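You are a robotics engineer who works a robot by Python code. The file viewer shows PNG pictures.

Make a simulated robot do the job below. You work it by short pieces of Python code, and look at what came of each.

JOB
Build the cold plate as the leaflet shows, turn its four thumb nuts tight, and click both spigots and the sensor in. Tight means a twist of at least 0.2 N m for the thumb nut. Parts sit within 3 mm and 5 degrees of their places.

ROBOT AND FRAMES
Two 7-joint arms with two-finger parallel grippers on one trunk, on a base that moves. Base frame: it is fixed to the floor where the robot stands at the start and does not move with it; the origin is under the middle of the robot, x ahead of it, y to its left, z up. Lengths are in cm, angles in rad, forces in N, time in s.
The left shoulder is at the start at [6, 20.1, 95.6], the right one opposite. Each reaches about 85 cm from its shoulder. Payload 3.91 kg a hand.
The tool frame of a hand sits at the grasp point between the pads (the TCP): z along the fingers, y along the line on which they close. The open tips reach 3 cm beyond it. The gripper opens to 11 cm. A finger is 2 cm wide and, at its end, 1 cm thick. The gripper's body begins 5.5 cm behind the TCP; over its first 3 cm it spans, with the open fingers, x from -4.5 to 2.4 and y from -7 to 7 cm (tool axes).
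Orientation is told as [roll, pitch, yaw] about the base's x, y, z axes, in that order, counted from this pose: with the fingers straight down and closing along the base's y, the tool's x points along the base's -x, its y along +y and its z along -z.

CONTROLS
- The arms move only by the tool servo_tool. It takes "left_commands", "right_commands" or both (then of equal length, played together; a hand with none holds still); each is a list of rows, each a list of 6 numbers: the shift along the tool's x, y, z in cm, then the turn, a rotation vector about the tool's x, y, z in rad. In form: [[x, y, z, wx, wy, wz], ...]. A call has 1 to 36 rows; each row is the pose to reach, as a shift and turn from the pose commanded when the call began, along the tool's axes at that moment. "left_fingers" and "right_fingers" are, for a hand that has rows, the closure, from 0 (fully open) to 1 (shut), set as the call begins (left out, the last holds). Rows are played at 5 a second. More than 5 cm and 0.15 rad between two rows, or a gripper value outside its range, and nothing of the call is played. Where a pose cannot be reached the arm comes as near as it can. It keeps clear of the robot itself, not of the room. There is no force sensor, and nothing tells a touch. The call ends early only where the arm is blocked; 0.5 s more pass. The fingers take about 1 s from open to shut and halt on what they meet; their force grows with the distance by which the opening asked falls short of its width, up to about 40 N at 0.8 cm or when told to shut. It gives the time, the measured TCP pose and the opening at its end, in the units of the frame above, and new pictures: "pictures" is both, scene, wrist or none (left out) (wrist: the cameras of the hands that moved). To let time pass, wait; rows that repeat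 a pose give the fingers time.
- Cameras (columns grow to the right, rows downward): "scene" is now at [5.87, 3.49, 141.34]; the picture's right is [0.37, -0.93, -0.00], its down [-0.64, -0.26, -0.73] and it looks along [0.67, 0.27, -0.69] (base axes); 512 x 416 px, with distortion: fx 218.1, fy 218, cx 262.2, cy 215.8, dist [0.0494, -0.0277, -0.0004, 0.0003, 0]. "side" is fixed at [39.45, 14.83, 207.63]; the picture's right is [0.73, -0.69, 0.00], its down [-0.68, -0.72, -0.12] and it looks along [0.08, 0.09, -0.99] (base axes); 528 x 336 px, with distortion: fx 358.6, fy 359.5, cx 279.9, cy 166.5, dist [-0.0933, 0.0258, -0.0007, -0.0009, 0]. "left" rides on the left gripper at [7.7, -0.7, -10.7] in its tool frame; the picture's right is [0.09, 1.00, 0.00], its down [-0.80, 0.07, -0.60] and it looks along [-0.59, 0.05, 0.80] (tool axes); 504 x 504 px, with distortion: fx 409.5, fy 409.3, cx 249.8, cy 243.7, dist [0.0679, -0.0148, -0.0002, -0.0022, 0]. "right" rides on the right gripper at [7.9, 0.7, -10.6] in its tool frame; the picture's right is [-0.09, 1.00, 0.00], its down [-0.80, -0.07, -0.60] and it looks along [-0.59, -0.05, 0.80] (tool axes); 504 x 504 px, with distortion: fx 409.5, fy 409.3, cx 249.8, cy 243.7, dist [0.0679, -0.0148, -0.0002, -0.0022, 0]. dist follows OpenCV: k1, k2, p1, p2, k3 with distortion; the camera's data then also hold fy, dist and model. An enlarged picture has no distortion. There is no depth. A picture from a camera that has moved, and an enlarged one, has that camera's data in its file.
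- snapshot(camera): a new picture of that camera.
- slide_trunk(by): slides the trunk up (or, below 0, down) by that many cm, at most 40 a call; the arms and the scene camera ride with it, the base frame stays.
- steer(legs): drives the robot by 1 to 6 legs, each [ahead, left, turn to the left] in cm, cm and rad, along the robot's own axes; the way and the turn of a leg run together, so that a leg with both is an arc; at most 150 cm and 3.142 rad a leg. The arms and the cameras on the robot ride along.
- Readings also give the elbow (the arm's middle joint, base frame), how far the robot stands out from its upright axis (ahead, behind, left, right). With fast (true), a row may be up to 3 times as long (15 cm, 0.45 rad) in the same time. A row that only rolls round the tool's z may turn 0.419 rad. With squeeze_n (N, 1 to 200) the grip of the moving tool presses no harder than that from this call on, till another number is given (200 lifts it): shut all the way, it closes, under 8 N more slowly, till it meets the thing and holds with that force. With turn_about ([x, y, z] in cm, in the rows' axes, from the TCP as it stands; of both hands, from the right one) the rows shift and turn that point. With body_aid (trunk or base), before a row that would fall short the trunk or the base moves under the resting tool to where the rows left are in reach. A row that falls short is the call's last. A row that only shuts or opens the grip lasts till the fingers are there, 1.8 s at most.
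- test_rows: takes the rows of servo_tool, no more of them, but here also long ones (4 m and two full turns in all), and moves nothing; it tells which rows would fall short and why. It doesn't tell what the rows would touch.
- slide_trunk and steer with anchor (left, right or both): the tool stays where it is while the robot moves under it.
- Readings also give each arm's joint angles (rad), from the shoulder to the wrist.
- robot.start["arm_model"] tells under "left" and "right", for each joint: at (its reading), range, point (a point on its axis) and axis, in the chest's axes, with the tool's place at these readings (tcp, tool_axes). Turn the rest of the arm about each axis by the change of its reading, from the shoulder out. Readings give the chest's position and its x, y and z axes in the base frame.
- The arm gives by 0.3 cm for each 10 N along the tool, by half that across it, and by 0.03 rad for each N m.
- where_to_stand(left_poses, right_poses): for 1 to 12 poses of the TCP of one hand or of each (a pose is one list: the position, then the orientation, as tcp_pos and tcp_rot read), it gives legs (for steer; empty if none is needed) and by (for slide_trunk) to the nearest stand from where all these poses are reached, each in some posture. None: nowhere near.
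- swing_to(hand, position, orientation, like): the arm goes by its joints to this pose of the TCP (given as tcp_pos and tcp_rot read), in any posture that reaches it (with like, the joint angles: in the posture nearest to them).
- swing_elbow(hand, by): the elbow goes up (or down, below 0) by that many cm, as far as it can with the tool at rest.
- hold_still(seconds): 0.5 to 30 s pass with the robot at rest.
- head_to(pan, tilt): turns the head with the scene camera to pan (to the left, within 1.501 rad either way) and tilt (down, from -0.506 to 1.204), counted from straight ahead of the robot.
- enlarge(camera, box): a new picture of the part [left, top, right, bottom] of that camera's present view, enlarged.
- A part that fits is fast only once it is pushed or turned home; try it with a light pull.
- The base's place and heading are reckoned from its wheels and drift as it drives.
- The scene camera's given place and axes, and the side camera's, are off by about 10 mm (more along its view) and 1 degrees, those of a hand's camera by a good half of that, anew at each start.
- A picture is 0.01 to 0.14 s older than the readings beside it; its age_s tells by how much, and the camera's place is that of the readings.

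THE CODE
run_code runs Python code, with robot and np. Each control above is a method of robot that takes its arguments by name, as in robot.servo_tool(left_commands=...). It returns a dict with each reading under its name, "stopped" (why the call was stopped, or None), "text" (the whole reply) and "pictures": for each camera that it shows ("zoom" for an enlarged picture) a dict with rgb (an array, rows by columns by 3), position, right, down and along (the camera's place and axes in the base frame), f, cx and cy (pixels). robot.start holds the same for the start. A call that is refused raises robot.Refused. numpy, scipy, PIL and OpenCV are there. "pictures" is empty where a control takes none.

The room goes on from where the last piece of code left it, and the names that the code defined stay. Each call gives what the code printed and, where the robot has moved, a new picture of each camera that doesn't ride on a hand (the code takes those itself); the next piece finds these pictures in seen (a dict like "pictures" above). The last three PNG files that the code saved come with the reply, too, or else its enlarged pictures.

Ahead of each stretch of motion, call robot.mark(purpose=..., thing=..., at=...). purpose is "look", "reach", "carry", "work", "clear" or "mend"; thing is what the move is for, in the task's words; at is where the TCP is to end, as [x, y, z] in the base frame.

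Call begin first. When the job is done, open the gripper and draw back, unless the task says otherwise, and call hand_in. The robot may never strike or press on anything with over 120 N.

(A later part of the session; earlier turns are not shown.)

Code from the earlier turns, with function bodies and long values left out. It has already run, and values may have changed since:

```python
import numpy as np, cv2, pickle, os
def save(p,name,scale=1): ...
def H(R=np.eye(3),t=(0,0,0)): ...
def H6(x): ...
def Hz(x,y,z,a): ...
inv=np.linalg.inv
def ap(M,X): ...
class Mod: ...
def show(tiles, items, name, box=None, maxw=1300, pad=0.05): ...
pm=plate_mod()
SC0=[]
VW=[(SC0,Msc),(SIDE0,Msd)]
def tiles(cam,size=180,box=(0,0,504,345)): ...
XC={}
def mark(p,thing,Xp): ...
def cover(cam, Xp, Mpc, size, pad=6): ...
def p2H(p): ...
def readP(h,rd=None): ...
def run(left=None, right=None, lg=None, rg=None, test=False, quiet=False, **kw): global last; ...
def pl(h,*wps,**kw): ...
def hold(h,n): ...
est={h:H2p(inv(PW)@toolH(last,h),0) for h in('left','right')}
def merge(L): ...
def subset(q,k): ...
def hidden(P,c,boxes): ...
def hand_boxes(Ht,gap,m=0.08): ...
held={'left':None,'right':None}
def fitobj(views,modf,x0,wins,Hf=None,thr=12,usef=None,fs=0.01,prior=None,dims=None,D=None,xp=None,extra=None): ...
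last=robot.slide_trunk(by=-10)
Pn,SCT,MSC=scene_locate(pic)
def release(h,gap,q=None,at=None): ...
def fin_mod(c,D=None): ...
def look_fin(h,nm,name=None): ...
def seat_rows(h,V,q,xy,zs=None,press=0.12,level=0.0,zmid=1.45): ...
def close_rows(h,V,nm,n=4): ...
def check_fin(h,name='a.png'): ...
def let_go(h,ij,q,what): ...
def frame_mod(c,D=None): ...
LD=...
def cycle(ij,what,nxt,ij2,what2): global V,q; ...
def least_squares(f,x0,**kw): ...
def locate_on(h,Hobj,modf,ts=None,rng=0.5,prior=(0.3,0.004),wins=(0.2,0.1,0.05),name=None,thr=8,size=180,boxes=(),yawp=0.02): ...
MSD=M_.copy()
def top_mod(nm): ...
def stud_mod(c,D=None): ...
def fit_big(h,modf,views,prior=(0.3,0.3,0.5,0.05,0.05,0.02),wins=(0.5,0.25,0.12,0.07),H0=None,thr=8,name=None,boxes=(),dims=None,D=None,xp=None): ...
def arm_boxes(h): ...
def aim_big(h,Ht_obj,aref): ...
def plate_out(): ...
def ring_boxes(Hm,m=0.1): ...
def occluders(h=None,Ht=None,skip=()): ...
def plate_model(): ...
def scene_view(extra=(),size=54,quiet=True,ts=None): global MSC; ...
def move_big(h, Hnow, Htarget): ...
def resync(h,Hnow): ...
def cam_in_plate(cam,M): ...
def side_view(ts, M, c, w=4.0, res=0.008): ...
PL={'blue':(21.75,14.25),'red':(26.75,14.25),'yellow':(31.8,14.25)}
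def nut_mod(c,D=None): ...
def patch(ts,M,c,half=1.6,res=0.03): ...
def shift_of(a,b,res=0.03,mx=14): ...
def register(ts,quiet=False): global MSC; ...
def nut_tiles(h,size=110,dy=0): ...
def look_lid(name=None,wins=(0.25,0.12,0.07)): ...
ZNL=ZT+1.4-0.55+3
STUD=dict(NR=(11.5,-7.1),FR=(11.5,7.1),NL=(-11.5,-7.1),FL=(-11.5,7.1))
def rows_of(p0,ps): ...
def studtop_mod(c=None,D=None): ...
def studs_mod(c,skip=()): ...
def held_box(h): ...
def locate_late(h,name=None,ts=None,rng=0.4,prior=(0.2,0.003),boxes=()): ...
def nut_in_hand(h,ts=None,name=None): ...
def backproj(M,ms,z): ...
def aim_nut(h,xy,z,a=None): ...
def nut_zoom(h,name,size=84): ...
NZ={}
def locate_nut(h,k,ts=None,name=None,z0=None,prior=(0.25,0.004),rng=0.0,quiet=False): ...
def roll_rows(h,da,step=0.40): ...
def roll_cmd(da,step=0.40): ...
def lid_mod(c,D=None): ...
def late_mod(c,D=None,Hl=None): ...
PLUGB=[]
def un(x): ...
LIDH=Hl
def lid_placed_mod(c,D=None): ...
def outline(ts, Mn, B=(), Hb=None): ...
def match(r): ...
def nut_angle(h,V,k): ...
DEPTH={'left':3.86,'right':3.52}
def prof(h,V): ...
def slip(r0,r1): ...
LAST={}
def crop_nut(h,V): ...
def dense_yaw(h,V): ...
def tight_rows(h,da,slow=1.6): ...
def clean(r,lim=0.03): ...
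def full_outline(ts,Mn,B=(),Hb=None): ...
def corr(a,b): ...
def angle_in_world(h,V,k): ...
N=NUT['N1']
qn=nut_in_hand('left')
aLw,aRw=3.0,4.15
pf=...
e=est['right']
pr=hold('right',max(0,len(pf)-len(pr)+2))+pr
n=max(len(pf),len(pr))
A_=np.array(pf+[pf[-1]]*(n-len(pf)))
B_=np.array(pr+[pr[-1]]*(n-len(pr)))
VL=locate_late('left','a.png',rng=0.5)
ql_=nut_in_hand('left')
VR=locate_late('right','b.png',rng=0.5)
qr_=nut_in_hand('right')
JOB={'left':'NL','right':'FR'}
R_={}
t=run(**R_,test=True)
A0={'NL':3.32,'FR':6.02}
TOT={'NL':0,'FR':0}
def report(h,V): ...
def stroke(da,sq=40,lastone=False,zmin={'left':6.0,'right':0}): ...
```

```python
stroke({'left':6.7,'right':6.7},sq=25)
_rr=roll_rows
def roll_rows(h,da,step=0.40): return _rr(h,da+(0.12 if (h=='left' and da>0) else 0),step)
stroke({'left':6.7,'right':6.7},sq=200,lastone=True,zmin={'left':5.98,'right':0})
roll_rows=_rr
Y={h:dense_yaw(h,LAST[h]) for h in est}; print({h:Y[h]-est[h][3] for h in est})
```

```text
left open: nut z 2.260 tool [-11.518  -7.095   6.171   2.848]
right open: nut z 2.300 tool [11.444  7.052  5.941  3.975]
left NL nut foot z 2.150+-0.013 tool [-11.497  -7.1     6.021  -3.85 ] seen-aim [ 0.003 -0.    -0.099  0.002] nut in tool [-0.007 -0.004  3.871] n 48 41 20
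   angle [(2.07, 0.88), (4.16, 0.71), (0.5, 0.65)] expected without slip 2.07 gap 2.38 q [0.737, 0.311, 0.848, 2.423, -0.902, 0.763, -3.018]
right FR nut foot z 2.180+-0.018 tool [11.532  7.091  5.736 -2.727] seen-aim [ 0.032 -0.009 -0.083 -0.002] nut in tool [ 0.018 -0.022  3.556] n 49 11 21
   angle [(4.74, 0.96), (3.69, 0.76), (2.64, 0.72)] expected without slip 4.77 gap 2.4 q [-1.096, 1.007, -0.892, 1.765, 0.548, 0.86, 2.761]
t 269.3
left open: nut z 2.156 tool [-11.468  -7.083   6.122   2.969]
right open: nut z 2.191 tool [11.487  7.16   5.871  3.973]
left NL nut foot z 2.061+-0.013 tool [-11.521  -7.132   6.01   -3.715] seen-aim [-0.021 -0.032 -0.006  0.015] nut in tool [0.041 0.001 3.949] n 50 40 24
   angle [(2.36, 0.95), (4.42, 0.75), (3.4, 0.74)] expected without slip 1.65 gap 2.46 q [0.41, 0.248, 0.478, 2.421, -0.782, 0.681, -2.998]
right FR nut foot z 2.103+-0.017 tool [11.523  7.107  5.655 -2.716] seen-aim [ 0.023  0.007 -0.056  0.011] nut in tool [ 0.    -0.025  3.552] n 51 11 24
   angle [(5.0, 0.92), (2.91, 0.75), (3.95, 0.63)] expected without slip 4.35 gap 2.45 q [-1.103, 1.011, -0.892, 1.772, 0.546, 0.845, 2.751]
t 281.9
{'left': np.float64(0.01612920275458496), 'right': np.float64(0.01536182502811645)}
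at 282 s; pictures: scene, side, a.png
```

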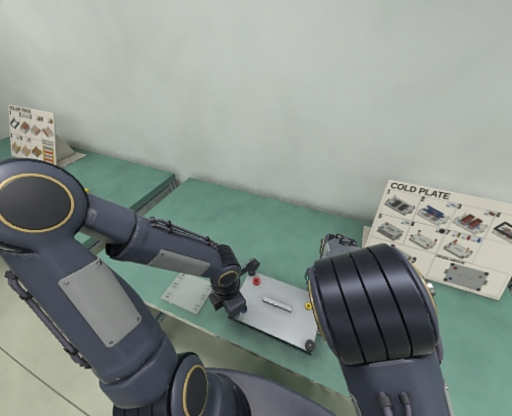

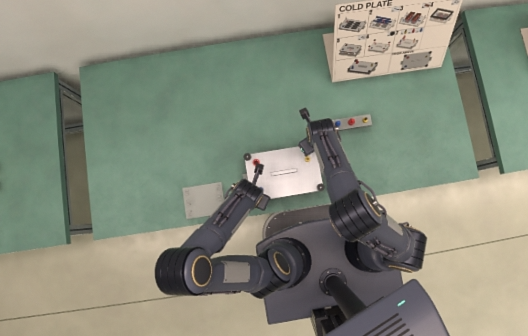

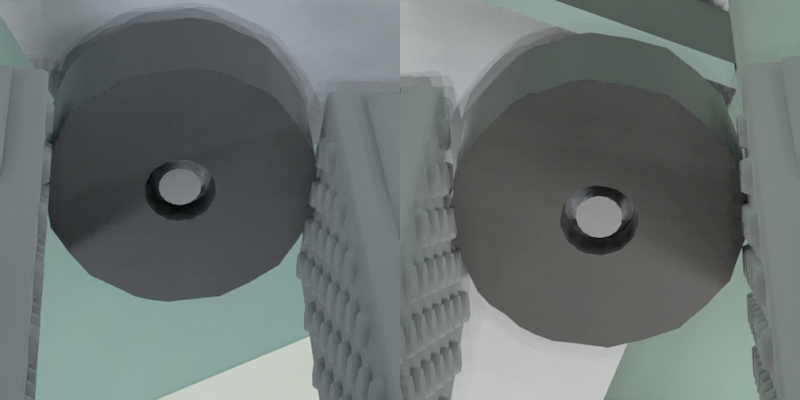

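```python
mark('clear','thumb nuts',est['right']+np.r_[0,0,6,0,0,0])
run(left=hold('left',1),right=hold('right',1),lg=3.5,rg=3.6,quiet=True)
for h in est:
    V=locate_nut(h,JOB[h],z0=2.08,quiet=True); print(h,'spring-back',Y[h]-dense_yaw(h,V),angle_in_world(h,V,JOB[h]),'z',V['z']); est[h]=V['p'].copy(); est[h][4:]=readP(h)[4:]
DONE={k:2.085 for k in STUD}
PCH={'blue':'blue','red':'red','yellow':'y'}
PG={'blue':dict(r=0.99,hb=1.38,rt=0.5,ht=3.6),'red':dict(r=1.09,hb=1.38,rt=0.5,ht=3.6),'yellow':dict(r=0.8,hb=1.38,rt=0.42,ht=2.55)}
def plug_modf(k):
    def f(c,D=None):
        D=D or PG[k]; m=Mod(); r,hb,rt,ht=D['r'],D['hb'],D['rt'],D['ht']; d=np.array(c[:2],float); dn=np.linalg.norm(d); d/=dn; ch=PCH[k]
        def add(P,t,N,ch,tag,pol): m.P.append(P);m.T.append(t);m.N.append(N);m.ch.append(ch);m.tag.append(tag);m.pol.append(pol)
        a0=np.arctan2(d[1],d[0])
        for a in a0+np.linspace(-1.25,1.25,15):
            n=np.array([np.cos(a),np.sin(a),0]);t=np.array([-n[1],n[0],0]); add(n*r,t,n-np.array([0,0,1]),ch,'bot',1); add(n*(r-0.04)+[0,0,hb],t,n,'lum','crease',1)
        for s in(-1,1):
            a=a0+s*np.arccos(r/dn); n=np.array([np.cos(a),np.sin(a),0]); m.seg(n*r+[0,0,0.1],n*r+[0,0,hb-0.1],n,ch,6,'side')
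            for a in a0+s*np.linspace(1.65,2.15,4):
                n=np.array([np.cos(a),np.sin(a),0]); add(n*(r-0.02)+[0,0,hb],np.array([-n[1],n[0],0]),n,ch,'rim',1)
        for a in a0+np.arange(20)*np.pi/10:
            n=np.array([np.cos(a),np.sin(a),0]);t=np.array([-n[1],n[0],0]); back=np.cos(a-a0)<-0.3
            if back: add(n*rt+[0,0,ht],t,n,'lum' if k=='yellow' else ch,'top',-1 if k=='yellow' else 1)
            elif np.cos(a-a0)>0.3: add(n*(rt-0.03)+[0,0,ht],t,n,'lum','topc',1)
        return m.done()
    return f
HD=dict(L=15.,Wd=4.)
def holder_mod(c,D=None): D=D or HD; return Mod().rect(0,0,D['L'],D['Wd'],0,1,'grn',(24,8),'h',-1).done()
qh=fitobj(VW,lambda c,D:Mod().rect(0,0,D['L'],D['Wd'],0,1,'lum',(24,8),'h',0).done(),(26.6,14.1,0.03,0),[0.25,0.12,0.07],dims=['L','Wd'],D=HD,thr=6); print(qh['x'],qh['D'],qh['n'],qh['med'])
HOLD=qh['x']; HD.update(qh['D']); PP={}; its=[]
for k in PG:
    qp=fitobj(VW,plug_modf(k),(*PL[k],HOLD[2]),[0.25,0.12,0.07],Hf=lambda x:H(t=x),dims=list(PG[k]),D=PG[k],thr=6,prior=(1,1,0.02)); PP[k]=qp['x']; PG[k]=qp['D']; print(k,qp['x'],{a:round(float(b),3) for a,b in qp['D'].items()},qp['n'],qp['med']); its.append(qp['items'][0])
show(SC0,[qh['items'][0]]+its,'a.png','auto',1100,0.05)
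```

```text
left spring-back 0.01113076603139973 [(2.36, 0.97), (4.45, 0.69), (0.26, 0.66)] z 2.059685286815069
right spring-back 0.00931205650007838 [(5.0, 0.97), (2.91, 0.67), (0.81, 0.64)] z 2.0944185759297445
[26.473 13.96   0.151  0.   ] {'L': np.float64(15.01145896575184), 'Wd': np.float64(3.999543555458026)} [44, 64] 0.0029429642991144166
blue [21.512 14.008  0.169] {'r': 0.991, 'hb': 1.351, 'rt': 0.514, 'ht': 3.703} [58, 64] 0.0149317111592406
red [26.516 14.001  0.174] {'r': 1.087, 'hb': 1.364, 'rt': 0.518, 'ht': 3.747} [67, 63] 0.0196432399195189
yellow [31.533 13.999  0.173] {'r': 0.787, 'hb': 1.402, 'rt': 0.425, 'ht': 2.665} [65, 65] 0.021934367949125226
at 283 s; pictures: scene, side, a.png
```

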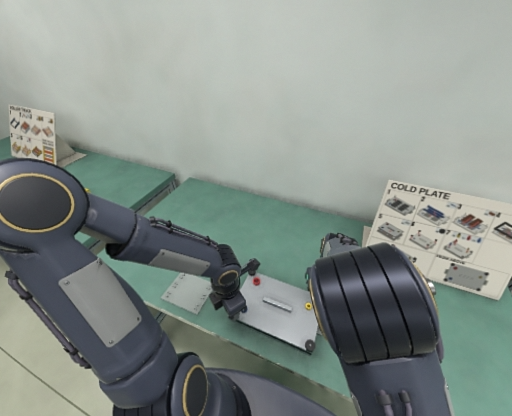

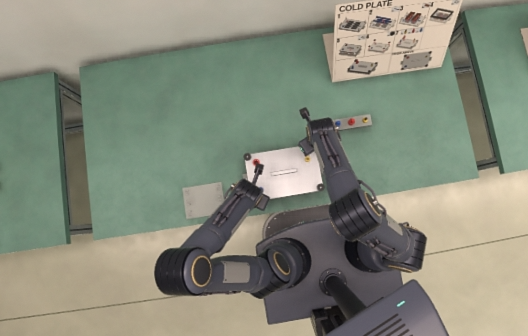

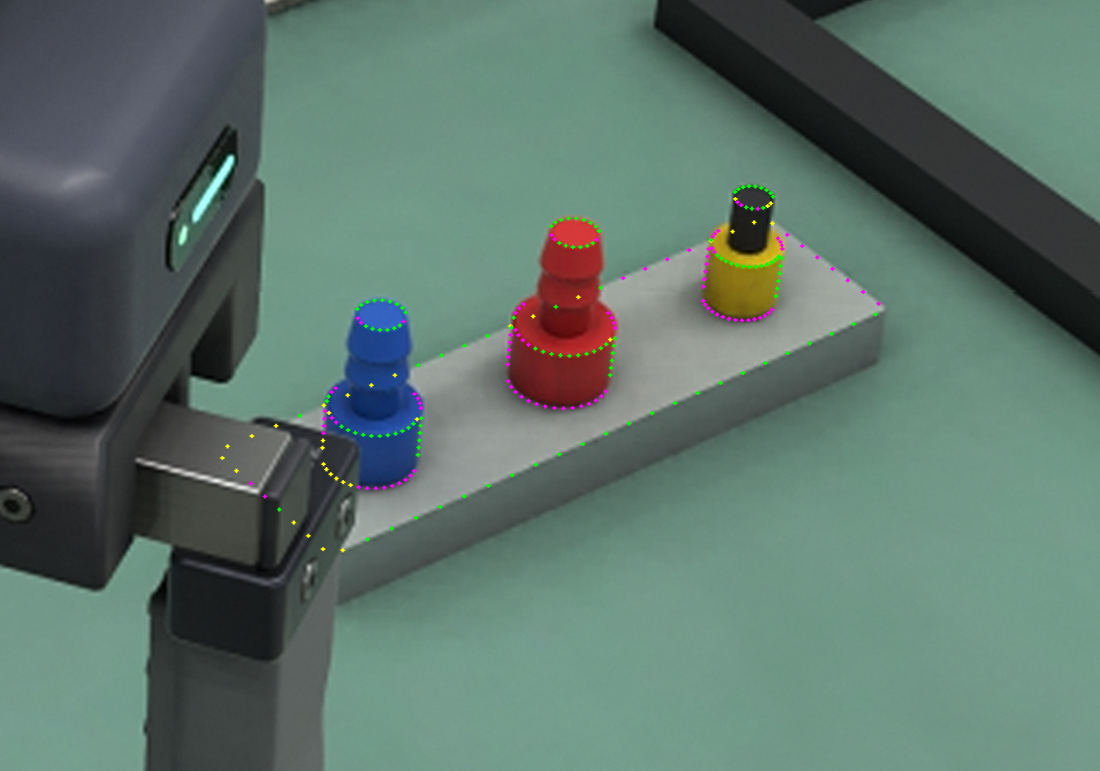

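```python
for k,r in(('blue',1.0),('red',1.1),('yellow',0.8)): PG[k].update(r=r,hb=1.4); PP[k][2]=0.17
HOLD[2]=0.17; INHOLD=['blue','red','yellow']
def rack_mod(c,D=None):
    m=Mod().rect(0,0,HD['L'],HD['Wd'],0,1,'lum',(24,8),'h',0).done(); L=[(Hz(*HOLD),m,'')]
    for k in INHOLD: L.append((H(t=PP[k]),plug_modf(k)(c-PP[k]),k))
    m=merge(L); out=np.zeros(len(m.P),bool)
    for k in INHOLD: out|=hidden(m.P,c,plug_boxes(k,H(t=PP[k])))&~np.char.startswith(m.tag,k)
    return subset(m,~out)
def plug_boxes(k,Hm):
    r=PG[k]['r']+0.08; return [(Hm,(-r,-r,0),(r,r,1.45)),(Hm,(-.72,-.72,0),(.72,.72,PG[k]['ht']+0.05))]
e=est['left']; pf=pl('left',([e[0],e[1],12,e[3]],12,3),([-33,0,19,-1.7],18),wmax=0.72)
e=est['right']; P_=PP['blue']; pr=pl('right',([e[0],e[1],11.5,e[3]],12,2.5),([P_[0],P_[1],11,-0.9],16,1.5),([P_[0],P_[1],8.5,-0.8],8),wmax=0.72)
t=run(left=pf,right=pr,test=True); assert 'every row' in t['text']
mark('reach','blue spigot',(P_[0],P_[1],3.42))
run(left=pf,right=pr)
est['right'][4:]=readP('right')[4:]
VR=locate_on('right',np.eye(4),rack_mod,name='a.png',prior=(0.25,0.003),wins=(0.15,0.08,0.05),thr=6)
```

```text
test: every row is in reach
left t=286.9 aim [-33.    0.   19.   -1.7] read-aim [ 0.107 -0.001  0.011  0.002  0.001  0.002] gap 3.46 q [1.55, 0.234, 1.264, 1.758, -0.593, 1.251, -1.833] chest z 104.41
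right t=286.9 aim [21.512 14.008  8.5   -0.8  ] read-aim [-0.109  0.013 -0.009  0.002 -0.001 -0.007] gap 3.57 q [-0.59, 0.761, -0.506, 1.621, -0.009, 0.89, 1.002] chest z 104.41
right seen [21.381 14.077  8.589 -0.795 -0.    -0.003] seen-aim [-0.131  0.069  0.089  0.005  0.001  0.004] n 109/110 med 0.006 sd [0.015 0.014 0.025]
at 287 s; pictures: scene, side, a.png
```

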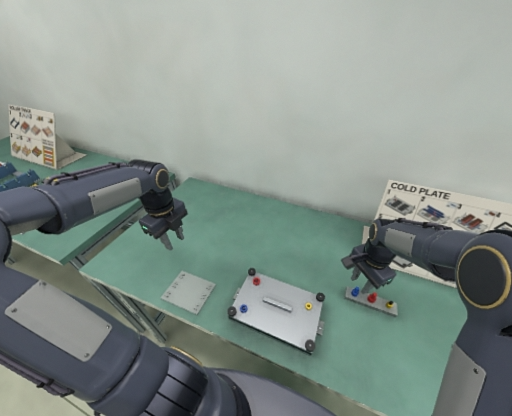

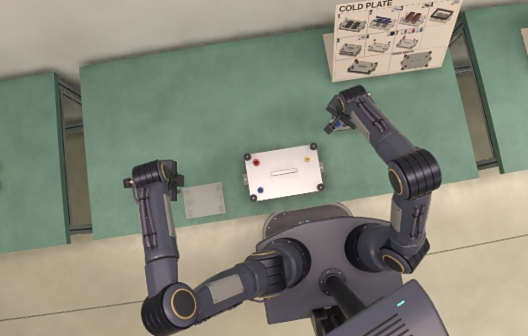

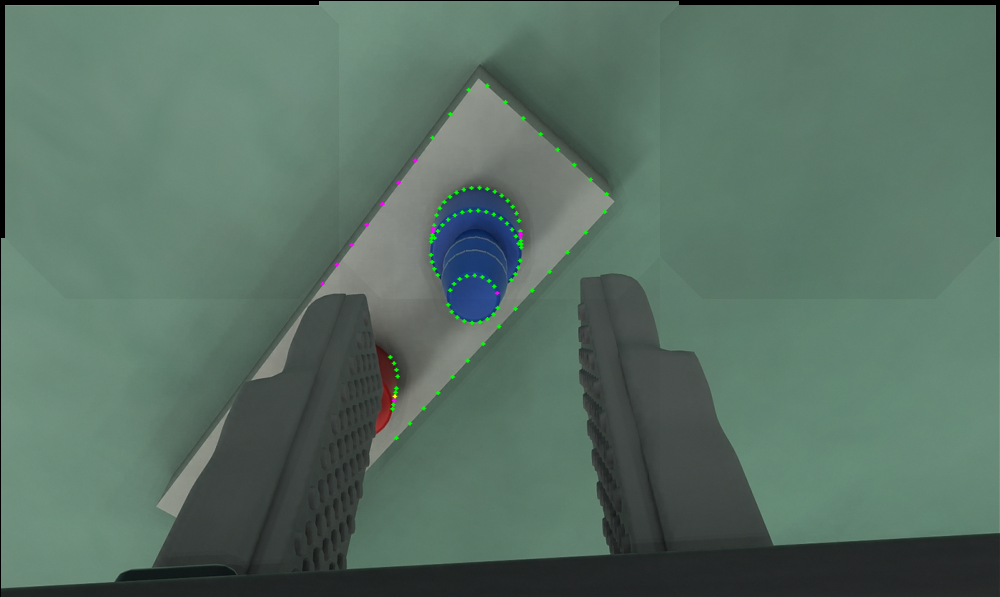

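```python
sct=cover('scene',np.vstack([pm.P,pm.P*1.05+[0,0,4],[(15.5,-3,-1),(-15.5,3,-1)]]),MSC,45); sdt=cover('side',np.vstack([pm.P,pm.P*1.05+[0,0,3]]),MSD,88)
sv=register(sct,True)
ql=fit_big('left',lid_placed_mod,[sv,(sdt,MSD)],H0=LIDH,wins=(0.12,0.07),prior=(0.1,0.1,0.1,0.003,0.003,0.01),boxes=[(H(t=(*STUD[k],2.0)),(-1.45,-1.45,0),(1.45,1.45,1.6)) for k in STUD],name=['b.png'])
SOCK={'red':ap(LIDH,[LD['rx'],LD['ry'],LD['rh']]),'blue':ap(LIDH,[LD['rx'],-LD['ry'],LD['rh']]),'yellow':ap(LIDH,[LD['yx'],LD['yy'],LD['rh']])}; print(SOCK)
est['right']=VR['p'].copy(); ZPL=0.17+3.4
run(right=pl('right',([P_[0],P_[1],ZPL,-0.8],7)))
VR=locate_on('right',np.eye(4),rack_mod,prior=(0.15,0.003),wins=(0.15,0.08,0.05),thr=6,rng=0.3)
est['right']=VR['p'].copy(); assert np.abs(VR['p']-VR['aim'])[:3].max()<0.25
run(right=[np.r_[P_[:2],ZPL,-0.8,0,0]]*3,rg=0,squeeze_n=200)
def plug_in_hand(h,name=None,ts=None):
    k,G=held[h]; ts=ts or tiles(h,110,(165,110,325,285)); M=inv(XC[h]); B=hand_boxes(np.eye(4),last[h+'_finger_gap'],0.1)
    q=fitobj([(ts,M)],plug_modf(k),np.zeros(5),[0.15,0.08,0.05],Hf=lambda x:G@H6(np.r_[x,0]),usef=lambda Mm,m,i:~hidden(ap(XC[h]@Mm,m.P),XC[h][:3,3],B),prior=(0.15,0.15,0.15,0.02,0.02),thr=5)
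    print(k,'in tool',q['H'][:3,3],'axis',q['H'][:3,2],'+-',q['sd'],q['n'],'med %.3f'%q['med'])
    if name: show(ts,q['items'],name,'auto',700)
    return q
held['right']=('blue',inv(p2H(est['right']))@H(t=P_)); INHOLD.remove('blue')
qp=plug_in_hand('right','a.png')
```

```text
moved by [ 0.003 -0.008  0.049 -0.     0.     0.   ] +- [0.005 0.006 0.018 0.001 0.002 0.001] [145, 148] [172, 172] med 0.007 
  at [-0.023 -0.039  1.599] yaw 0.0001 tilt [0. 0.]
{'red': array([-8.817,  4.76 ,  2.767]), 'blue': array([-8.816, -4.823,  2.767]), 'yellow': array([8.763, 3.15 , 2.767])}
right t=288.4 aim [21.512 14.008  3.57  -0.8  ] read-aim [ 0.012  0.049 -0.239  0.005 -0.004 -0.002] gap 3.57 q [-0.529, 0.852, -0.476, 1.646, 0.016, 0.77, 0.977] chest z 104.41
right seen [21.498 14.026  3.617 -0.793  0.001  0.003] seen-aim [-0.014  0.019  0.047  0.007  0.001  0.003] n 83/91 med 0.004 sd [0.011 0.006 0.019]
right t=289.1 aim [21.512 14.008  3.57  -0.8  ] read-aim [ 0.042  0.094 -0.279 -0.004  0.001 -0.   ] gap 1.86 q [-0.529, 0.853, -0.478, 1.644, 0.017, 0.77, 0.983] chest z 104.41
blue in tool [ 0.063 -0.034  3.359] axis [ 0.009 -0.001 -1.   ] +- [0.013 0.011 0.043 0.003 0.004] [37] med 0.003
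at 289 s; pictures: scene, side, b.png, a.png
```

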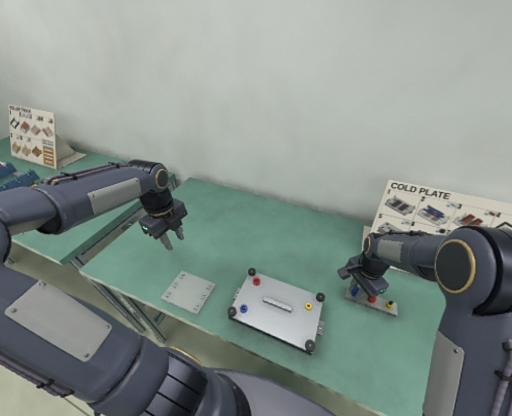

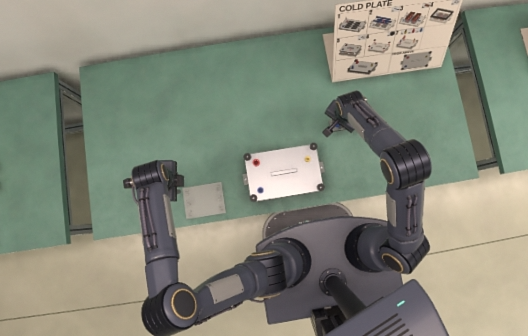

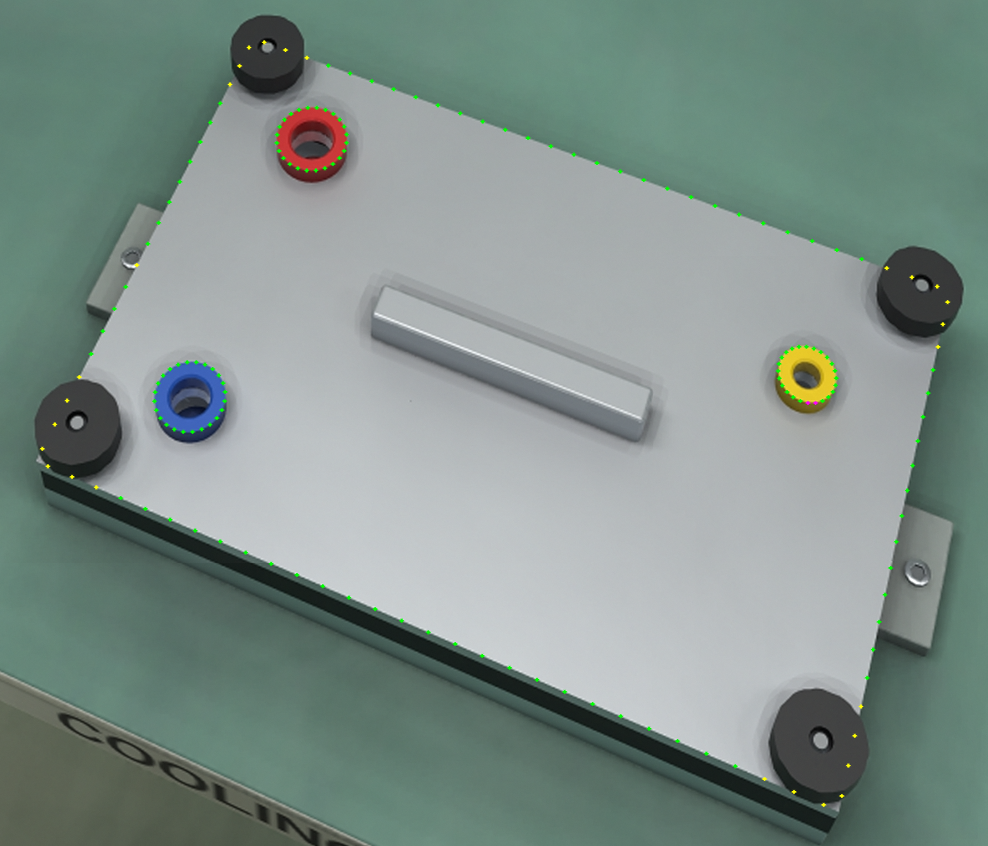

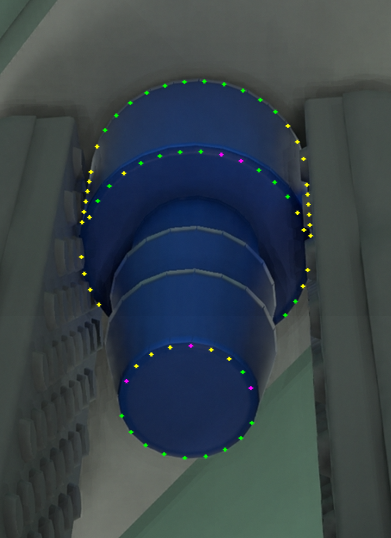

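```python
held['right']=('blue',H(held['right'][1][:3,:3],(qp['H'][:3,3]+held['right'][1][:3,3])/2))
def late_mod2(c,D=None):
    m=late_mod(c); L=[(np.eye(4),m,'')]
    for k in STUD:
        n=nut_mod(c-np.r_[STUD[k],2.085]); n=subset(n,(n.tag!='hole')&(np.arange(len(n.P))%3==0)); L.append((H(t=(*STUD[k],2.085)),n,k))
    return merge(L)
def locate_sock(h,name=None,rng=0.4,prior=(0.25,0.003),ts=None):
    B=plug_boxes(held[h][0],p2H(est[h])@held[h][1]) if held[h] else []
    if held[h]: B.append((p2H(est[h])@held[h][1],(-.75,-.75,-1.4),(.75,.75,0)))
    return locate_on(h,np.eye(4),late_mod2,ts=ts,rng=rng,prior=prior,wins=(0.15,0.08,0.05),name=name,thr=6,boxes=B+PLUGB)
def carry_plug(k,a,what):
    e=est['right']; tg=aim_nut('right',SOCK[k][:2],SOCK[k][2]+3.2,a)
    pr=pl('right',([e[0],e[1],e[2]+2.2,e[3]],4,0.3),([e[0],e[1],12.5,e[3]],12,3),([tg[0],tg[1],12.5,a],20,2),(tg,8))
    t=run(right=pr,test=True); assert 'every row' in t['text']
    mark('carry',what,tg-np.r_[0,0,3.2,0,0,0]); run(right=pr)
    est['right'][4:]=readP('right')[4:]
    V=locate_sock('right','a.png'); q=plug_in_hand('right'); print('plug foot at',(V['T']@q['H'])[:3,3],'socket',SOCK[k],'axis',(V['T']@q['H'])[:3,2])
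    ts=cover('scene',[SOCK[k]+[-2,-2,-1],SOCK[k]+[2,2,6]],MSC,40); show(ts,[],'b.png',maxw=800)
    return V,q
VR,qp=carry_plug('blue',-0.8,'blue spigot')
```

```text
test: every row is in reach
right t=292.8 aim [-8.805 -4.789  9.347 -0.8  ] read-aim [-0.047  0.042 -0.216 -0.004  0.001 -0.   ] gap 1.84 q [-1.241, 0.988, -0.354, 1.536, 0.131, 0.951, 1.712] chest z 104.56
right seen [-8.873 -4.628  9.152 -0.803 -0.001  0.   ] seen-aim [-0.068  0.16  -0.195 -0.003 -0.002  0.   ] n 90/98 med 0.004 sd [0.015 0.015 0.018]
blue in tool [ 0.068 -0.036  3.314] axis [ 0.018  0.002 -1.   ] +- [0.014 0.013 0.046 0.003 0.005] [34] med 0.004
plug foot at [-8.9   -4.701  5.838] socket [-8.816 -4.823  2.767] axis [-0.013 -0.011  1.   ]
at 293 s; pictures: scene, side, a.png, b.png
```

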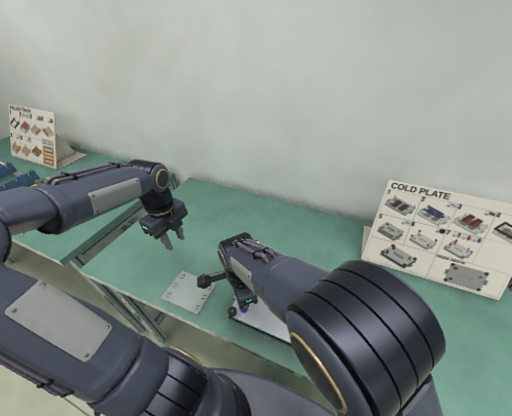

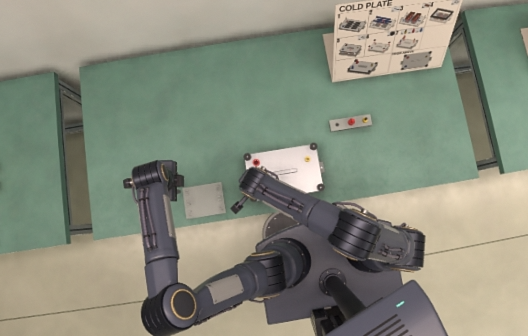

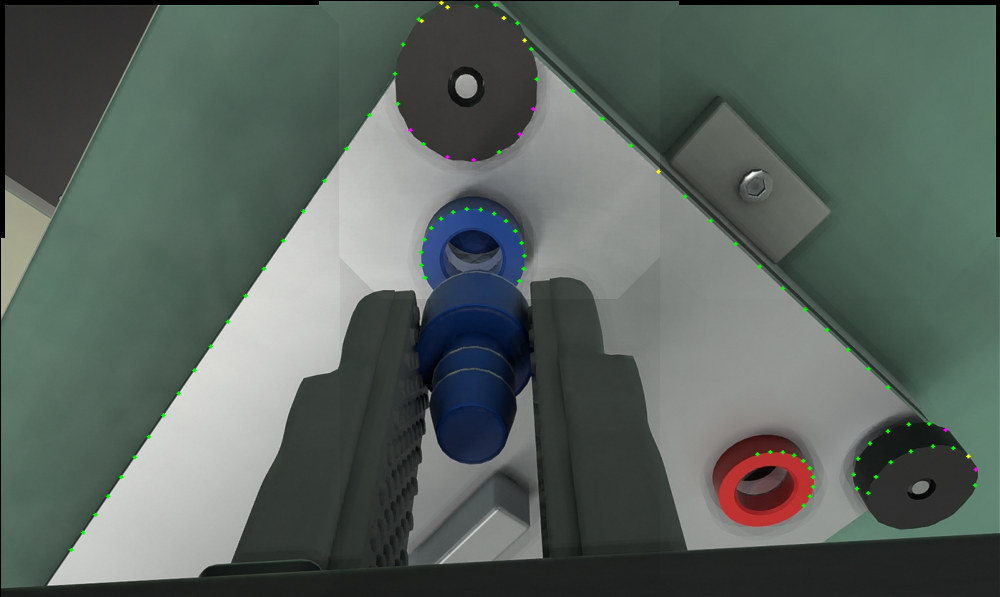

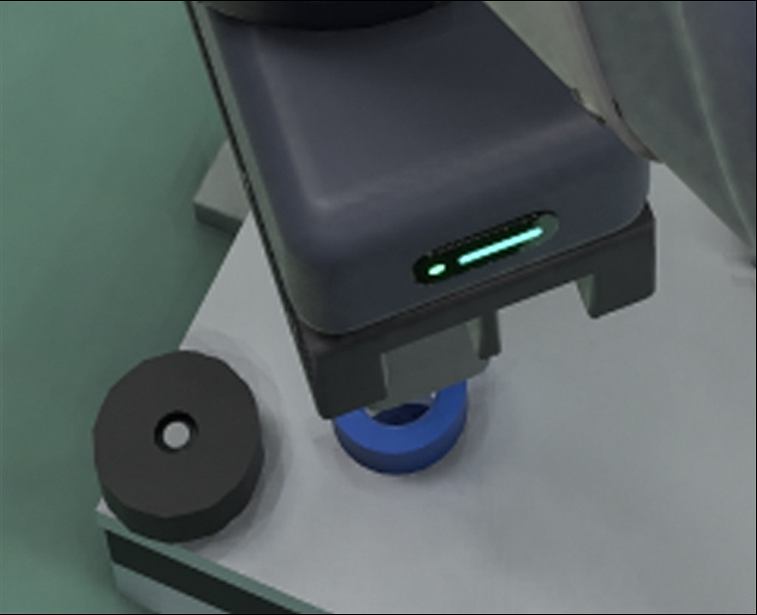

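```python
def plug_state(k,name=None,z0=None):
    h='right'; e=est[h].copy(); est[h]=np.r_[e[:2],readP(h)[2],e[3:]]
    V=locate_sock(h,name,rng=0.3,prior=(0.25,0.003)); est[h]=e; q=plug_in_hand(h); Pp=(V['T']@q['H'])[:3,3]; P2=(V['T']@held[h][1])[:3,3]
    print('tool above aim %.3f'%(V['p'][2]-e[2]),'foot-socket: by picture',Pp-SOCK[k],'by grip',P2-SOCK[k],'gap',last['right_finger_gap']); return V,q
def lead_in(k,V,z=0.6):
    est['right']=V['p'].copy(); S=SOCK[k]
    run(right=pl('right',(aim_nut('right',S[:2],S[2]+1.8),4,0.2),(aim_nut('right',S[:2],S[2]+z),2),acc=12))
    return plug_state(k,'a.png')
VR,qp=lead_in('blue',VR)
```

```text
right t=294.3 aim [-8.805 -4.789  6.747 -0.803] read-aim [-0.014  0.029  0.064 -0.001  0.001 -0.   ] gap 1.84 q [-1.23, 1.025, -0.344, 1.559, 0.138, 0.892, 1.707] chest z 104.56
right seen [-8.764 -4.741  6.835 -0.804 -0.001 -0.   ] seen-aim [ 0.041  0.048  0.024 -0.    -0.001 -0.   ] n 56/61 med 0.001 sd [0.011 0.01  0.018]
blue in tool [ 0.085 -0.039  3.268] axis [ 0.023  0.004 -1.   ] +- [0.014 0.014 0.048 0.003 0.005] [34] med 0.004
tool above aim 0.088 foot-socket: by picture [ 0.016 -0.003  0.8  ] by grip [0.039 0.051 0.688] gap 1.84
at 294 s; pictures: scene, side, a.png
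```

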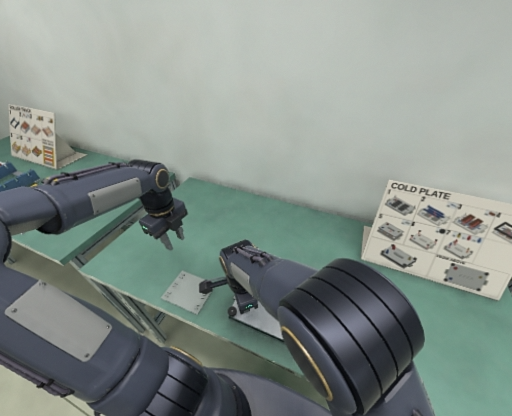

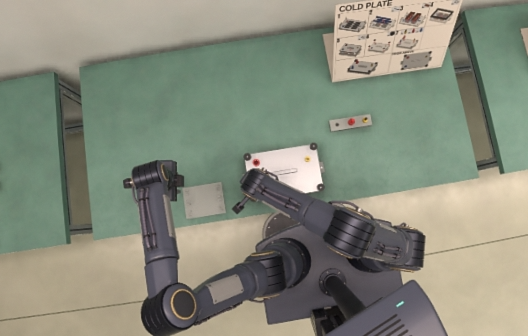

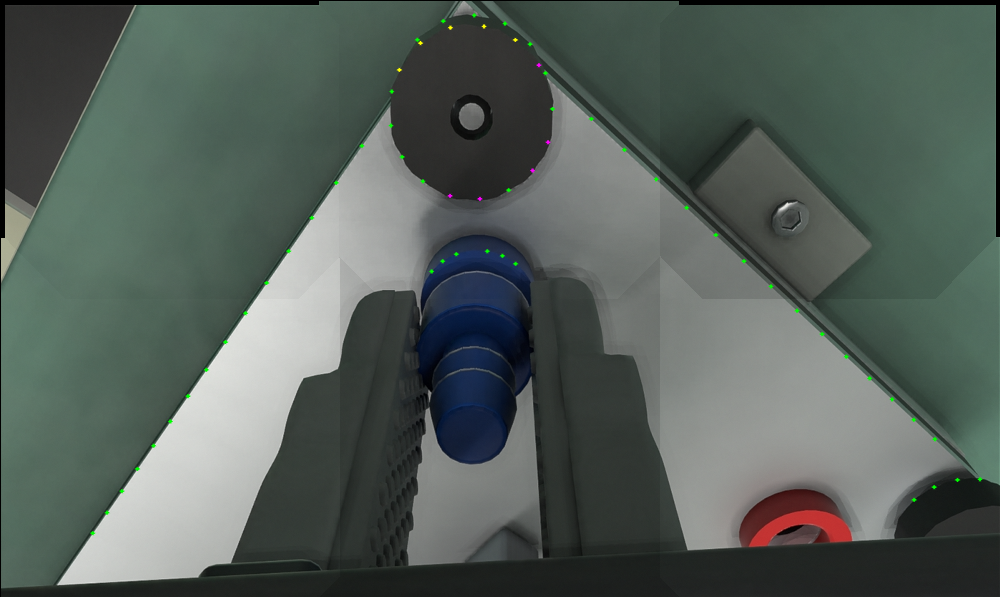

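```python
def press(k,over,what):
    e=est['right'].copy(); S=SOCK[k]; tg=e.copy(); tg[2]=S[2]+held['right'][1][2,3]-over
    mark('work',what,tg); run(right=pl('right',(tg,1.5),acc=10))
    V,q=plug_state(k); p=nut_zoom('right',None,120); save((255*(p['rgb']/255.)**0.6).astype(np.uint8),'a.png',1.6); return V,q
VR,qp=press('blue',0.6,'blue spigot')
```

```text
right t=295.3 aim [-8.805 -4.789  5.547 -0.803] read-aim [ 0.006 -0.018  0.494 -0.001  0.001 -0.   ] gap 1.84 q [-1.225, 1.042, -0.342, 1.559, 0.141, 0.874, 1.705] chest z 104.65
right seen [-8.753 -4.722  6.065 -0.803 -0.001  0.   ] seen-aim [ 0.053  0.066  0.024 -0.    -0.001  0.   ] n 47/52 med 0.002 sd [0.012 0.01  0.033]
blue in tool [ 0.23  -0.027  3.302] axis [-0.028 -0.001 -1.   ] +- [0.023 0.019 0.079 0.006 0.008] [27] med 0.003
tool above aim 0.518 foot-socket: by picture [-0.087 -0.078 -0.004] by grip [ 0.049  0.068 -0.082] gap 1.84
at 295 s; pictures: scene, side, a.png
```

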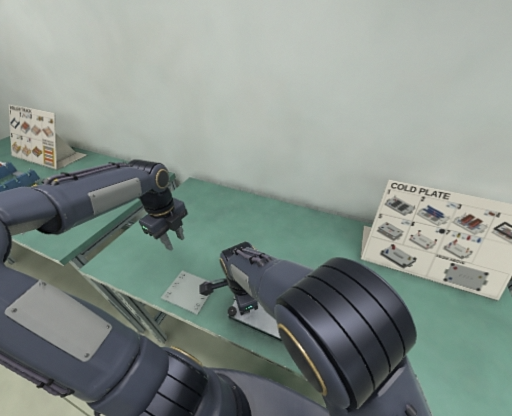

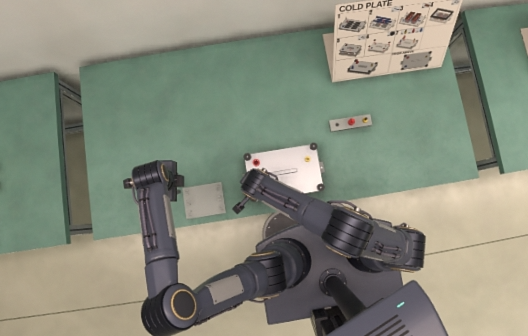

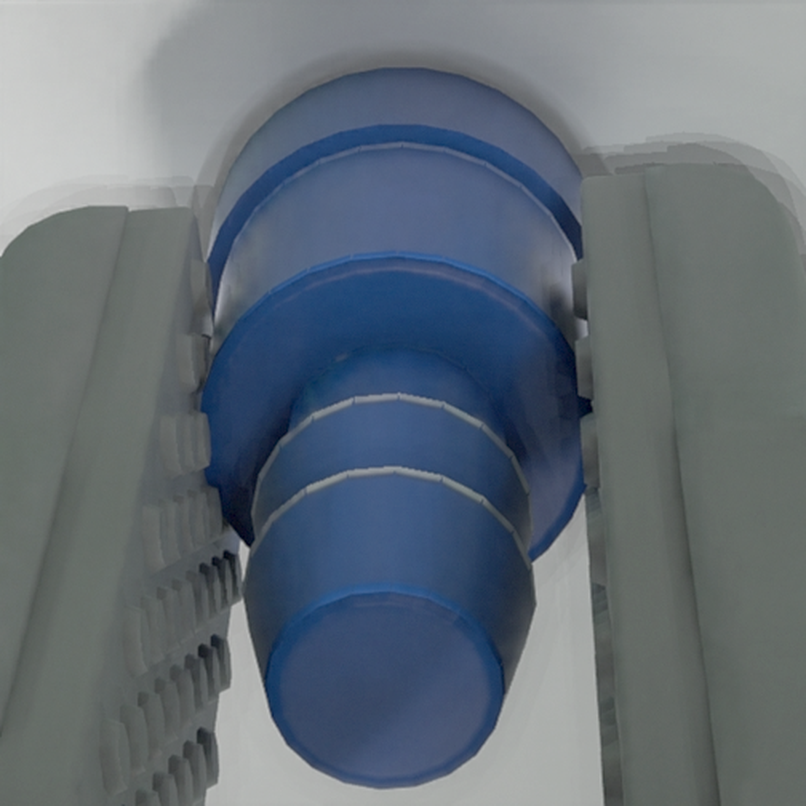

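```python
def pull(k,V,what,up=0.28):
    p0=nut_zoom('right',None,120); tg=est['right'].copy(); tg[2]=V['p'][2]+up
    mark('work',what,tg); run(right=pl('right',(tg,2),acc=10))
    V2,q=plug_state(k); p=nut_zoom('right',None,120); print('tool rose by %.3f of %.2f'%(V2['p'][2]-V['p'][2],up))
    save((255*(np.hstack([p0['rgb'],p['rgb']])/255.)**0.6).astype(np.uint8),'a.png',1.1); return V2
V2=pull('blue',VR,'blue spigot')
```

```text
right t=296.2 aim [-8.805 -4.789  6.345 -0.803] read-aim [ 0.006 -0.018 -0.294 -0.001  0.003 -0.   ] gap 1.84 q [-1.227, 1.038, -0.342, 1.562, 0.141, 0.874, 1.705] chest z 104.52
right seen [-8.751 -4.723  6.066 -0.803 -0.001  0.   ] seen-aim [ 0.054  0.066  0.014  0.    -0.001  0.   ] n 47/52 med 0.001 sd [0.012 0.01  0.032]
blue in tool [ 0.24  -0.023  3.278] axis [-0.026 -0.001 -1.   ] +- [0.029 0.021 0.096 0.007 0.009] [26] med 0.004
tool above aim -0.280 foot-socket: by picture [-0.095 -0.082  0.02 ] by grip [ 0.051  0.067 -0.081] gap 1.84
tool rose by 0.000 of 0.28
at 296 s; pictures: scene, side, a.png
```

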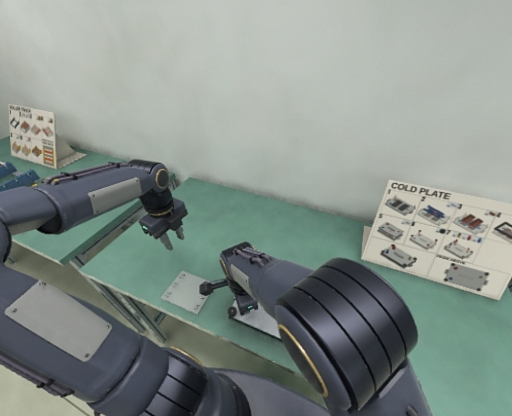

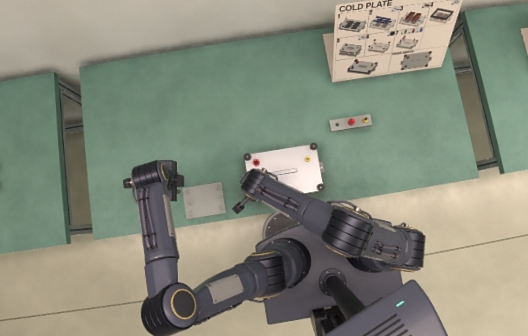

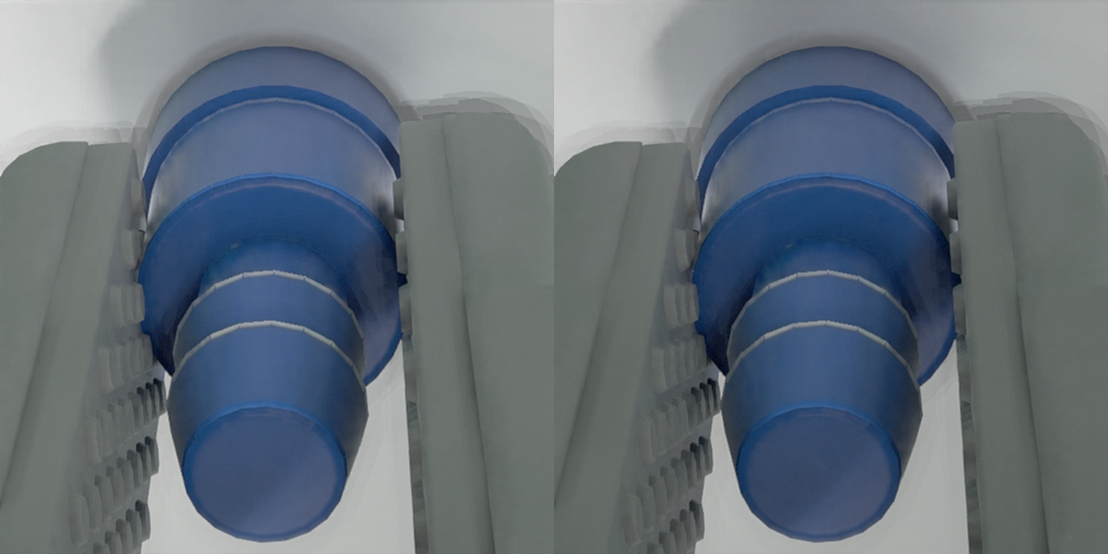

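```python
def next_plug(prev,k,a,what_prev,what):
    global P_
    e=est['right']; mark('clear',what_prev,(e[0],e[1],12)); release('right',3.6); PLUGB.extend(plug_boxes(prev,H(t=SOCK[prev])))
    est['right'][4:]=readP('right')[4:]; e=est['right']; P_=PP[k]
    pr=pl('right',([e[0],e[1],13,e[3]],12,2),([P_[0],P_[1],11.5,a],20,2),([P_[0],P_[1],8.5,a],8),wmax=0.72)
    t=run(right=pr,test=True); assert 'every row' in t['text']
    mark('reach',what,(P_[0],P_[1],ZPL)); run(right=pr)
    est['right'][4:]=readP('right')[4:]
    V=locate_on('right',np.eye(4),rack_mod,prior=(0.25,0.003),wins=(0.15,0.08,0.05),thr=6); assert len(V['ms'][0])>50 and np.abs(V['p']-V['aim'])[:3].max()<0.5
    est['right']=V['p'].copy()
    run(right=pl('right',([P_[0],P_[1],ZPL,a],7)))
    V=locate_on('right',np.eye(4),rack_mod,prior=(0.15,0.003),wins=(0.15,0.08,0.05),thr=6,rng=0.3,name='c.png'); assert np.abs(V['p']-V['aim'])[:3].max()<0.25
    est['right']=V['p'].copy()
    run(right=[np.r_[P_[:2],ZPL,a,0,0]]*3,rg=0,squeeze_n=200)
    V=locate_on('right',np.eye(4),rack_mod,prior=(0.1,0.003),wins=(0.12,0.08,0.05),thr=6,rng=0)
    est['right']=V['p'].copy(); held['right']=(k,inv(V['T'])@H(t=P_)); INHOLD.remove(k); print('in tool',held['right'][1][:3,3]); plug_in_hand('right')
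next_plug('blue','red',0.8,'blue spigot','red spigot')
VR,qp=carry_plug('red',0.8,'red spigot')
```

```text
test: every row is in reach
right t=300.8 aim [26.516 14.001  8.5    0.8  ] read-aim [ 0.094 -0.004  0.011 -0.002  0.007 -0.004] gap 3.55 q [-0.236, 0.644, -0.141, 1.655, -0.337, 0.911, -0.459] chest z 104.5
right seen [26.664 13.952  8.748  0.798  0.006 -0.002] seen-aim [ 0.147 -0.049  0.248 -0.002 -0.001  0.002] n 163/173 med 0.005 sd [0.016 0.015 0.021]
right t=302.2 aim [26.516 14.001  3.57   0.8  ] read-aim [ 0.036 -0.044 -0.099 -0.    -0.002 -0.002] gap 3.55 q [-0.201, 0.747, -0.148, 1.676, -0.347, 0.785, -0.45] chest z 104.5
right seen [26.479 13.956  3.523  0.798 -0.002  0.001] seen-aim [-0.038 -0.045 -0.047 -0.002 -0.002  0.001] n 142/160 med 0.009 sd [0.009 0.007 0.017]
right t=302.9 aim [26.516 14.001  3.57   0.8  ] read-aim [-0.015 -0.006 -0.069 -0.    -0.002 -0.   ] gap 2.03 q [-0.201, 0.747, -0.148, 1.672, -0.347, 0.789, -0.452] chest z 104.5
right seen [26.551 13.97   3.618  0.797  0.    -0.   ] seen-aim [ 0.034 -0.031  0.048 -0.003  0.    -0.   ] n 126/141 med 0.007 sd [0.008 0.008 0.016]
in tool [-0.046  0.002  3.448]
red in tool [-0.065 -0.039  3.389] axis [ 0.013  0.    -1.   ] +- [0.011 0.013 0.046 0.004 0.004] [40] med 0.006
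test: every row is in reach
right t=306.8 aim [-8.782  4.729  9.415  0.8  ] read-aim [ 0.04  -0.101 -0.034  0.005 -0.002 -0.001] gap 2.06 q [-0.873, 1.059, -0.028, 1.272, -0.229, 1.087, 0.187] chest z 104.45
right seen [-8.829  4.632  9.398  0.807 -0.002 -0.   ] seen-aim [-0.047 -0.098 -0.017  0.007 -0.     0.001] n 36/36 med 0.001 sd [0.015 0.017 0.015]
red in tool [-0.01  -0.036  3.208] axis [ 0.037  0.004 -0.999] +- [0.012 0.013 0.041 0.003 0.003] [39] med 0.006
plug foot at [-8.817  4.661  6.189] socket [-8.817  4.76   2.767] axis [ 0.026 -0.027  0.999]
at 307 s; pictures: scene, side, c.png, a.png, b.png
```

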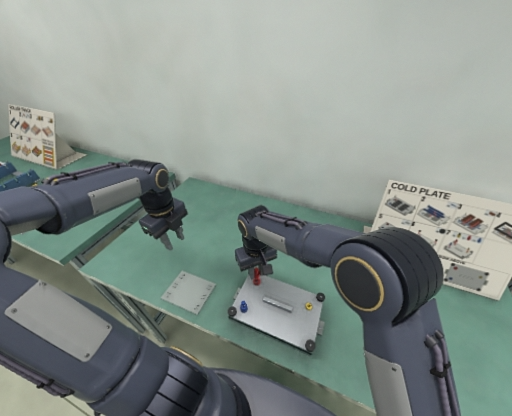

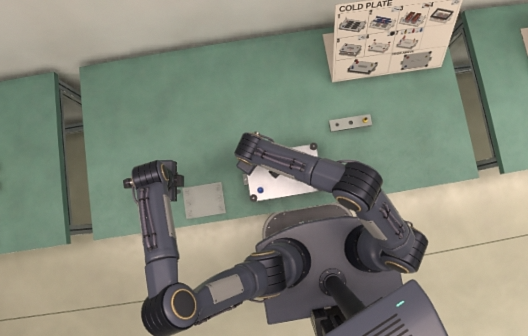

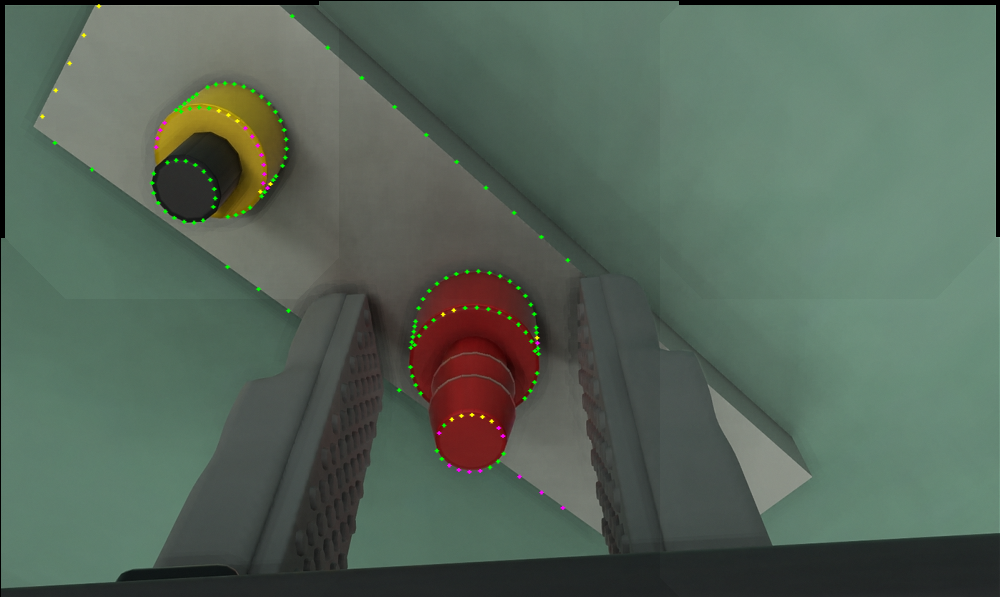

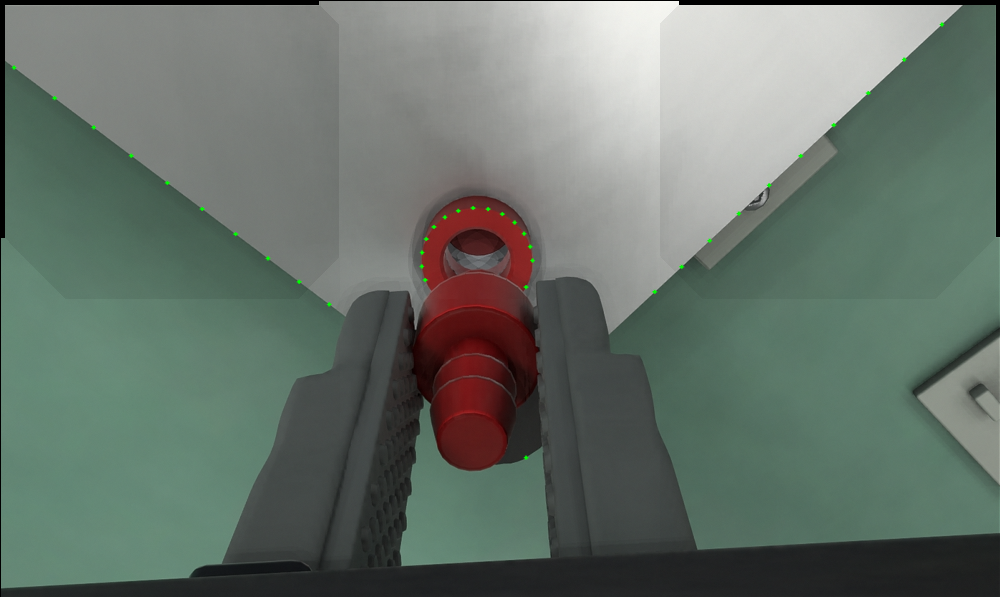

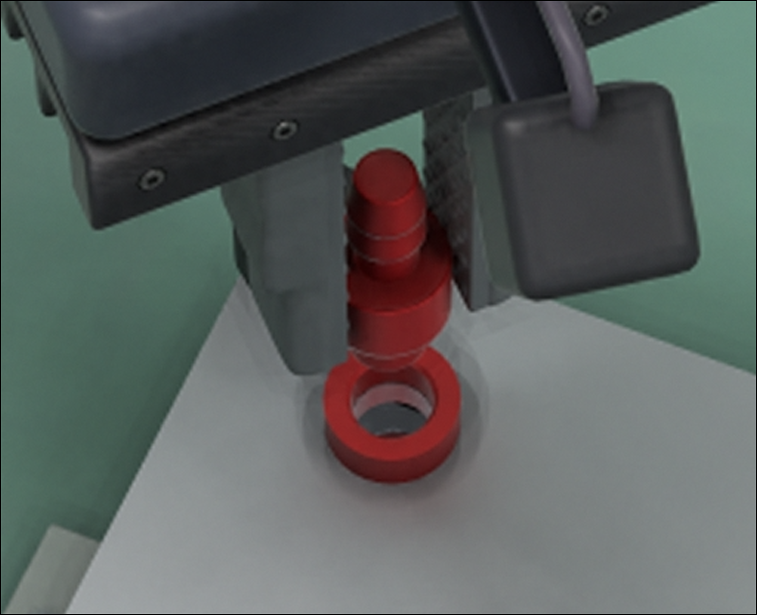

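```python
import inspect
print(held['right'])
print(est['right'], readP('right'))
```

```text
('red', array([[ 0.715, -0.699, -0.   , -0.046],
       [-0.699, -0.715, -0.   ,  0.002],
       [-0.   ,  0.   , -1.   ,  3.448],
       [ 0.   ,  0.   ,  0.   ,  1.   ]]))
[-8.782  4.729  9.415  0.8   -0.002 -0.001] [-8.743  4.629  9.381  0.805 -0.002 -0.001]
at 307 s; pictures: none, as the robot has not moved
```

```python
G=held['right'][1].copy(); G[0,3]=-0.06; G[1,3]=-0.03; held['right']=('red',G)
VR,qp=lead_in('red',VR)
print(last['stopped'])
```

```text
right t=308.7 aim [-8.794  4.697  6.815  0.807] read-aim [ 0.047  0.026 -0.014 -0.002  0.    -0.003] gap 2.06 q [-0.862, 1.094, -0.033, 1.295, -0.236, 1.025, 0.192] chest z 104.44
right seen [-8.797  4.699  6.828  0.805  0.001 -0.003] seen-aim [-0.003  0.002  0.026 -0.002  0.001 -0.003] n 24/24 med 0.002 sd [0.014 0.014 0.018]
red in tool [-0.085 -0.035  3.404] axis [ 0.015 -0.001 -1.   ] +- [0.01  0.012 0.04  0.004 0.003] [38] med 0.003
tool above aim 0.013 foot-socket: by picture [-0.022  0.031  0.657] by grip [-0.007  0.01   0.613] gap 2.06
None
at 309 s; pictures: scene, side, a.png
```

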